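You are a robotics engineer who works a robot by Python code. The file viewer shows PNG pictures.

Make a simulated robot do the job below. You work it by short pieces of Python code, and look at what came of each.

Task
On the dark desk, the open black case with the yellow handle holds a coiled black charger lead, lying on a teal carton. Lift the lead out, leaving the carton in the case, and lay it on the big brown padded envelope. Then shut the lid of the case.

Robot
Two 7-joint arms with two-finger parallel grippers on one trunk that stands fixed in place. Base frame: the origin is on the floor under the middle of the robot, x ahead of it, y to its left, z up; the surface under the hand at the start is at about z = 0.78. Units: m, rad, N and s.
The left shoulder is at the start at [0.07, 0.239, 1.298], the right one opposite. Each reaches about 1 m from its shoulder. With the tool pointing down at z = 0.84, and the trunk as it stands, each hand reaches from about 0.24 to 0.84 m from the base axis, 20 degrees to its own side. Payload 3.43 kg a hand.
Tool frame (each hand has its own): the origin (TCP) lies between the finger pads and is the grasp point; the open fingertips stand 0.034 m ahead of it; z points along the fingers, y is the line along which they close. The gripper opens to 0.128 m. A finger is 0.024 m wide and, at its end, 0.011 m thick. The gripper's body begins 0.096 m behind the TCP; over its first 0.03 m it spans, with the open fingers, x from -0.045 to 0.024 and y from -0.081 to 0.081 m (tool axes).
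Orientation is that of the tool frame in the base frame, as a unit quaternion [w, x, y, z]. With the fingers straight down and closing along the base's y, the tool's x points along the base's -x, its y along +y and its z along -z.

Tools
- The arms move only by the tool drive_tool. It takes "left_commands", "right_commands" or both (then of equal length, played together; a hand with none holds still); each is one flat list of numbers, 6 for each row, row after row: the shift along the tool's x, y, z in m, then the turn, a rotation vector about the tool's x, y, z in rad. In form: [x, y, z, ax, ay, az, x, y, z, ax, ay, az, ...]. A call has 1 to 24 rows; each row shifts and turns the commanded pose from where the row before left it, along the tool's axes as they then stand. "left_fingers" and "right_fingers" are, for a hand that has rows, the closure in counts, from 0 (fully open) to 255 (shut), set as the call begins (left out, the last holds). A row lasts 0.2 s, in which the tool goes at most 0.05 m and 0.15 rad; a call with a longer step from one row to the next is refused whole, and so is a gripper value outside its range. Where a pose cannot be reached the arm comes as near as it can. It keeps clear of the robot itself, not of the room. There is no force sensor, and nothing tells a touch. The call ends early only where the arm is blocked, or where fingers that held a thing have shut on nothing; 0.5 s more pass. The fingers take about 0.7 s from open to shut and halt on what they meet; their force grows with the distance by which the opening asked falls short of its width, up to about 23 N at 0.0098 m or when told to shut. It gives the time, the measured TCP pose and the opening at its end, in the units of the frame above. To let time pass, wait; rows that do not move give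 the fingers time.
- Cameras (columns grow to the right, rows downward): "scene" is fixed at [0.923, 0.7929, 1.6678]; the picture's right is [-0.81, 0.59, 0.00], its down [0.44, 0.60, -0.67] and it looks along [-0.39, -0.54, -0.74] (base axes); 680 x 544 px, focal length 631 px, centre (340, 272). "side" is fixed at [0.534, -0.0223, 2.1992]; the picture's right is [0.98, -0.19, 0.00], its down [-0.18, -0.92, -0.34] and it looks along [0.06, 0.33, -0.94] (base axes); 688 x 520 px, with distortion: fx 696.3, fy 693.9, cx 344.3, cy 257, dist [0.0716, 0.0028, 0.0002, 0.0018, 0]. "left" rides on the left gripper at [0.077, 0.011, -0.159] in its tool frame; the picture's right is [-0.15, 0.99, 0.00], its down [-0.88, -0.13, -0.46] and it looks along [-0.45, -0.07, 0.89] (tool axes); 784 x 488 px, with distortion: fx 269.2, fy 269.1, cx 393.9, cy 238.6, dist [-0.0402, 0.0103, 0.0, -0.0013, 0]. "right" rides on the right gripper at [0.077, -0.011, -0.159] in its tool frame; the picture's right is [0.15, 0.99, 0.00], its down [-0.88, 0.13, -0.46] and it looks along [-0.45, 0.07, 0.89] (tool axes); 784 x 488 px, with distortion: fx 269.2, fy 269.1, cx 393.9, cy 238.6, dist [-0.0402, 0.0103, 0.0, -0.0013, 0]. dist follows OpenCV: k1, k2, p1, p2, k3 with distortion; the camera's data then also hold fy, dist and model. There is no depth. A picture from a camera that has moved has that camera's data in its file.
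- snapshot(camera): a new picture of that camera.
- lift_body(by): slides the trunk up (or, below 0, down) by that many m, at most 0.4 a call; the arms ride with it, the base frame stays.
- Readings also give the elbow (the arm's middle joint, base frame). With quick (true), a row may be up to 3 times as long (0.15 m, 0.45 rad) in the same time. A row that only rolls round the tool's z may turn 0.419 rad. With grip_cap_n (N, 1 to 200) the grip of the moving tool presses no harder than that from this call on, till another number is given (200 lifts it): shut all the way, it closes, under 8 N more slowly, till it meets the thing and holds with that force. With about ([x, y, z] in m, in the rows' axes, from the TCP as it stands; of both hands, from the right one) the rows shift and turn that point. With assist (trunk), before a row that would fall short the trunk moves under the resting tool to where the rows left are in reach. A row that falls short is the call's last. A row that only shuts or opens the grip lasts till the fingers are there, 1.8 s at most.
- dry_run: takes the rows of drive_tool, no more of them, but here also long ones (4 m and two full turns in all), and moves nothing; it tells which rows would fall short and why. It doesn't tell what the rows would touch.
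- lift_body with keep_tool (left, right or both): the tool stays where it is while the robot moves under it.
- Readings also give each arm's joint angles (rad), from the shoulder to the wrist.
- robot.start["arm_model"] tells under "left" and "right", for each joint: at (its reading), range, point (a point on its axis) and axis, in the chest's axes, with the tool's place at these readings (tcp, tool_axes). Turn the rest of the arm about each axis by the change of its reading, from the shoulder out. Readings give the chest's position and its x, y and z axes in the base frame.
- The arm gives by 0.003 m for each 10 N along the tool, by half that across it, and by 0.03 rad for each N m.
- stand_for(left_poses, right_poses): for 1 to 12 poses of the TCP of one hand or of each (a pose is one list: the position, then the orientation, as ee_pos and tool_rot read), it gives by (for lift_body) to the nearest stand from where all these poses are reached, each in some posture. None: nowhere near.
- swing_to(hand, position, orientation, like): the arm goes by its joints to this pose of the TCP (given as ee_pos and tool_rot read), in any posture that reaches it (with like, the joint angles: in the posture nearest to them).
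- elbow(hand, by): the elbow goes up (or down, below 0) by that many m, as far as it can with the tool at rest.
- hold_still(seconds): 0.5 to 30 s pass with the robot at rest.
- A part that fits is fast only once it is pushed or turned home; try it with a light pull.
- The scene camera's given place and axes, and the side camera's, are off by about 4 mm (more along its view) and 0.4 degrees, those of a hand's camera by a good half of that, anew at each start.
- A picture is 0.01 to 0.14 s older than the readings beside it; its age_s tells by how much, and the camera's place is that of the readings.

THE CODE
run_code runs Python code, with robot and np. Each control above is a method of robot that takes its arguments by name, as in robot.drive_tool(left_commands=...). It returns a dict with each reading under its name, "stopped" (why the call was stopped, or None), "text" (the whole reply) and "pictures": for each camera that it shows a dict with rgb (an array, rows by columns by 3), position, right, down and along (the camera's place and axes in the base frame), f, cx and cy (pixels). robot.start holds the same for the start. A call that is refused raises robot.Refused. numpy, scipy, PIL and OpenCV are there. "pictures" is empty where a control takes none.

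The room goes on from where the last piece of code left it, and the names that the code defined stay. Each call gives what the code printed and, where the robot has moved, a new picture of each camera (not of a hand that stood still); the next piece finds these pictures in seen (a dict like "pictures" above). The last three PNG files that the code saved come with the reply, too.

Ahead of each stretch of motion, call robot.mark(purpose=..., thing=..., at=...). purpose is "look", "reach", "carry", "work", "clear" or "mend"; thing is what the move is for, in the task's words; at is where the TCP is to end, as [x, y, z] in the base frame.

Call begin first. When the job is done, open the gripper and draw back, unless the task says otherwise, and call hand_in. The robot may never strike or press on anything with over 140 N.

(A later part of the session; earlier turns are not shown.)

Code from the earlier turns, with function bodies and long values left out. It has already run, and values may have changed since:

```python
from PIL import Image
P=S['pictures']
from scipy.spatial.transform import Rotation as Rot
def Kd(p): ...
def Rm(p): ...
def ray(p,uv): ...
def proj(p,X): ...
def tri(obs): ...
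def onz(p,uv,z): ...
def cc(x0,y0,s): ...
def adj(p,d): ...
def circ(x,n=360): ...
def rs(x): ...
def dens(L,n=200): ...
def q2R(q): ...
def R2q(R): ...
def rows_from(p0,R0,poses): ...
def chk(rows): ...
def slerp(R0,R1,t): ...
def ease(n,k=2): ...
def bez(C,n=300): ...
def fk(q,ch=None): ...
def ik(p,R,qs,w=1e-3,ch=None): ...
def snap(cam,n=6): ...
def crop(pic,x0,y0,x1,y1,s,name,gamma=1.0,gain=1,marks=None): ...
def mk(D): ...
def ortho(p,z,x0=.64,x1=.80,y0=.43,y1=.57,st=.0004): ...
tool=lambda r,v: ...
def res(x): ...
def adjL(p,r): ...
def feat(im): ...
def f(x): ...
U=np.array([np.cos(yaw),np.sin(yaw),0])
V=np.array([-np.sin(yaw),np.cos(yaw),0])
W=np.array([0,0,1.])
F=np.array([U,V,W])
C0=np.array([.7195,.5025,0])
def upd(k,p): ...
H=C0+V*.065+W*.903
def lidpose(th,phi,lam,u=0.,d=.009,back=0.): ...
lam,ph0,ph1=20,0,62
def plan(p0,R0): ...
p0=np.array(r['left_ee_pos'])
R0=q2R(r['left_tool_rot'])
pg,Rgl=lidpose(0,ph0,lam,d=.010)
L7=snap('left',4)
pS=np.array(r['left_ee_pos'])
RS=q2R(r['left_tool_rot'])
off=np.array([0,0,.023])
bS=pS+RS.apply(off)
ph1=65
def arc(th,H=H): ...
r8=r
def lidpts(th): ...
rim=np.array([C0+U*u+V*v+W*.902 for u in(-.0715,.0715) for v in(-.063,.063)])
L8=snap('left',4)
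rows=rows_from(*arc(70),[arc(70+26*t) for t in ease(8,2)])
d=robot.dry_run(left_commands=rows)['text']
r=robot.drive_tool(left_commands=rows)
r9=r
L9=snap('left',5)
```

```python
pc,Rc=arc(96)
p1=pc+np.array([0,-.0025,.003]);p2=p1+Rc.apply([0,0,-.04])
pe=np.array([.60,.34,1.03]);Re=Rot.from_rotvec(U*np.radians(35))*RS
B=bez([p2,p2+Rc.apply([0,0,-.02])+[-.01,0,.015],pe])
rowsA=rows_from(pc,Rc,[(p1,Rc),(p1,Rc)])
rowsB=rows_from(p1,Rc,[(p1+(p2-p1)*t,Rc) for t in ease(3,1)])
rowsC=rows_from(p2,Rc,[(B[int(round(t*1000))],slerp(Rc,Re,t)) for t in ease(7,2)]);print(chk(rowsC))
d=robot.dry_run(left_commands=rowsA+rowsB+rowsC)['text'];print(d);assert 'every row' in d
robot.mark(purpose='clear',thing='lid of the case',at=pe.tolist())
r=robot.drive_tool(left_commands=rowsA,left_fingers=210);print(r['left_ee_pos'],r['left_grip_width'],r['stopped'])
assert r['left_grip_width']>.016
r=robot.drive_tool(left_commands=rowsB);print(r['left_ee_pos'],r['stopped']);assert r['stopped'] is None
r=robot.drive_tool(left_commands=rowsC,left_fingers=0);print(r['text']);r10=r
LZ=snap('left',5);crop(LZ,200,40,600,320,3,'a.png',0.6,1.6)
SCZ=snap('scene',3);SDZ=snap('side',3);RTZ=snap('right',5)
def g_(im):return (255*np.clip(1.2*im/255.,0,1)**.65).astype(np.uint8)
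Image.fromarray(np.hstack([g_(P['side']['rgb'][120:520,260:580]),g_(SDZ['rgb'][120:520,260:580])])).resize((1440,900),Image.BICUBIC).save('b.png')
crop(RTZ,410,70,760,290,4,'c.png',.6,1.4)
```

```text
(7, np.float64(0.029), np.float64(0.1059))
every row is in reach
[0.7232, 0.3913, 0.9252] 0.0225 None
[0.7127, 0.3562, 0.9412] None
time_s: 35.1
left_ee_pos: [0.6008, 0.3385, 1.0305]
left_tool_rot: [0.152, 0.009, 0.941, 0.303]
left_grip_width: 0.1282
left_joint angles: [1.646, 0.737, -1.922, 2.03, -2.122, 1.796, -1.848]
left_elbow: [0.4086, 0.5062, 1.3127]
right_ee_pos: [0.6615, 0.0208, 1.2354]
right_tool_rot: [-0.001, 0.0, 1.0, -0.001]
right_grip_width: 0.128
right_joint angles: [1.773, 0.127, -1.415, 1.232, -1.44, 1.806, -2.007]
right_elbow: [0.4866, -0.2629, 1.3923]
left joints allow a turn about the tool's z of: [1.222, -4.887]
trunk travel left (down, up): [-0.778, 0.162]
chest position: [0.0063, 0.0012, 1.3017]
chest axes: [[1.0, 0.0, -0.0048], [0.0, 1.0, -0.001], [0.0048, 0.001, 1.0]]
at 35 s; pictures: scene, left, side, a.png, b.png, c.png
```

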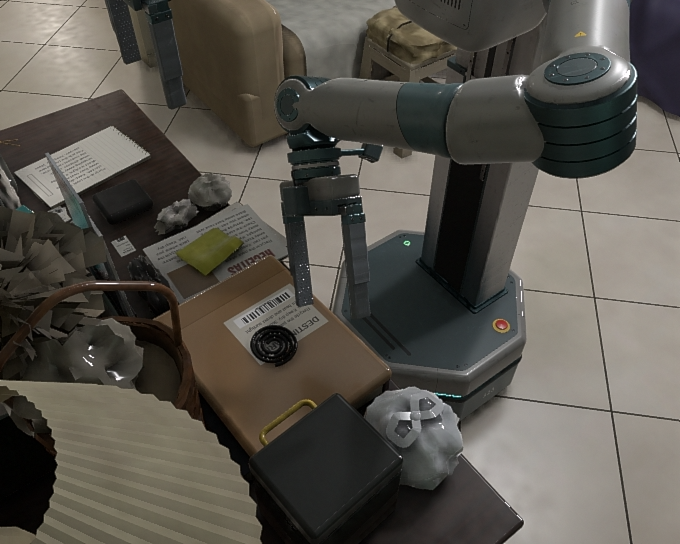

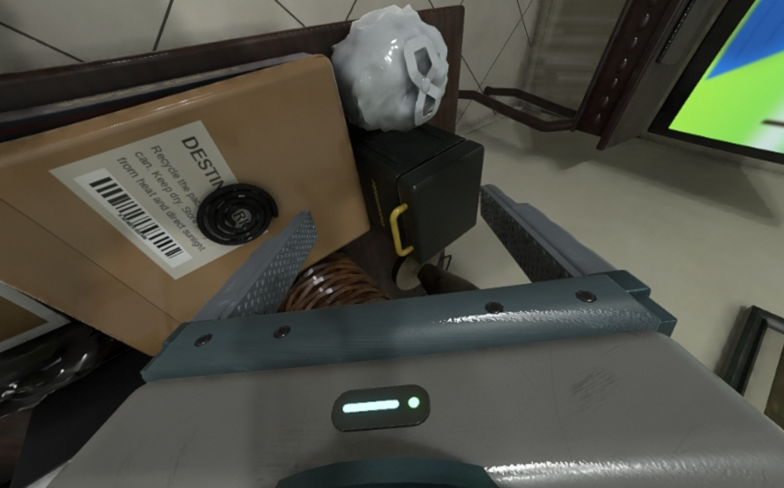

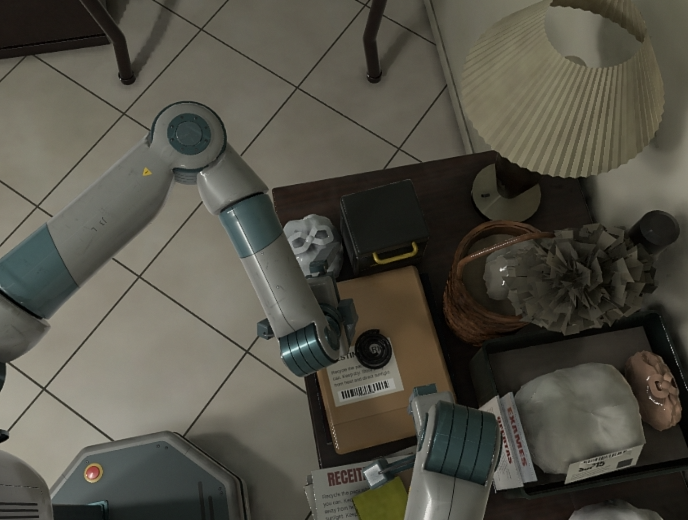

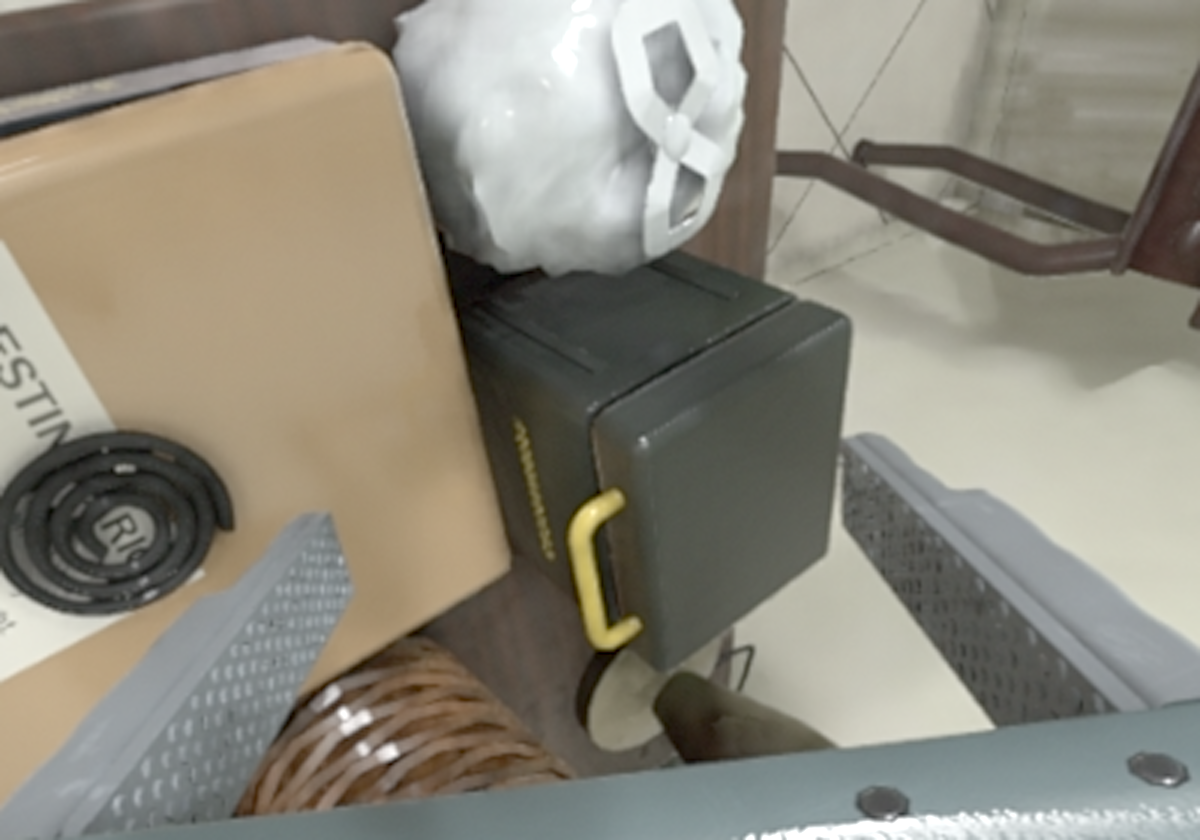

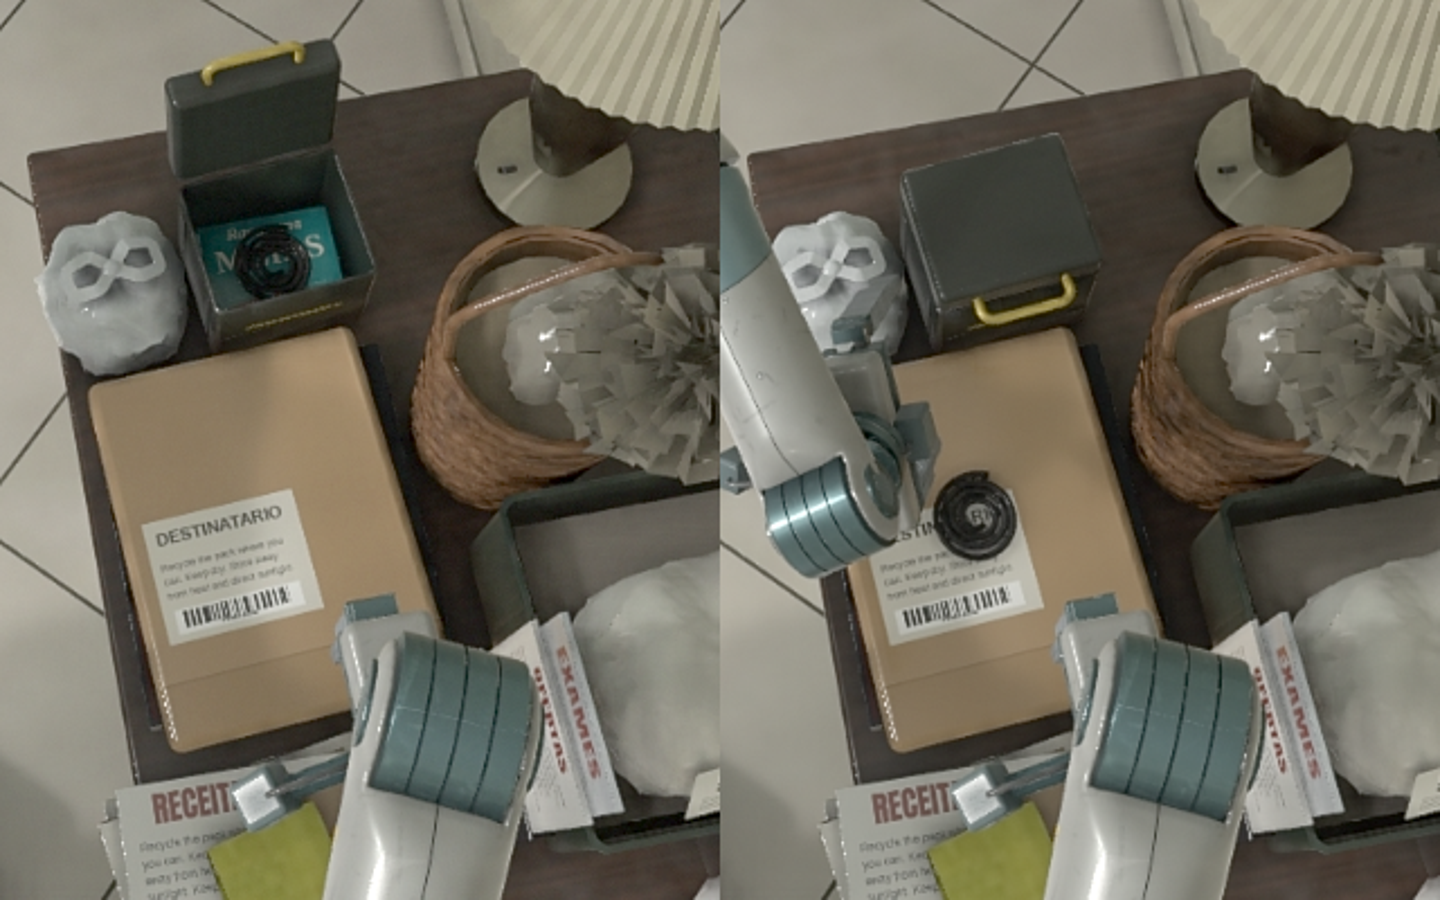

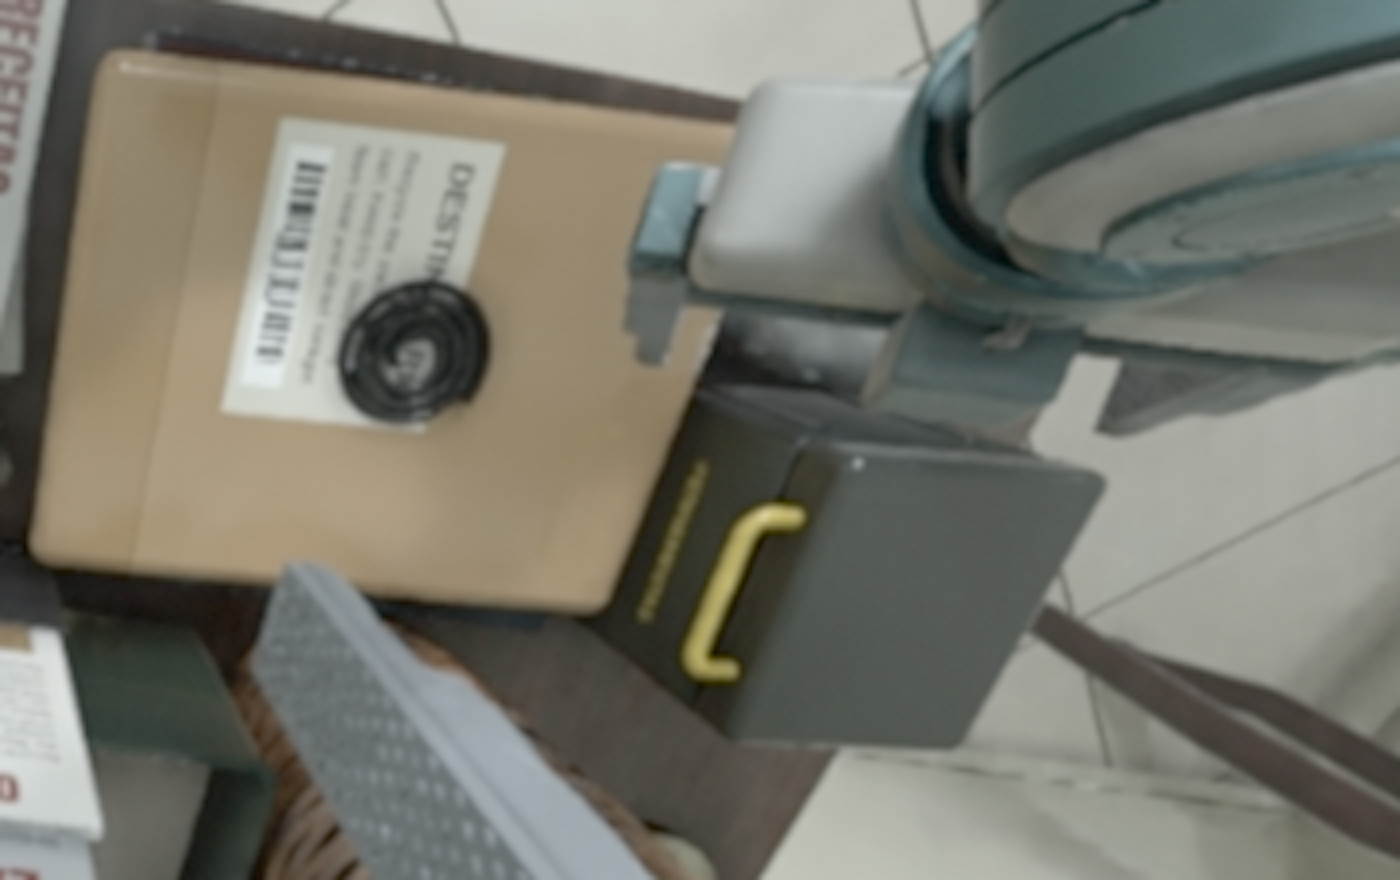

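Request:
hand_in()

```text
Handed in.
```

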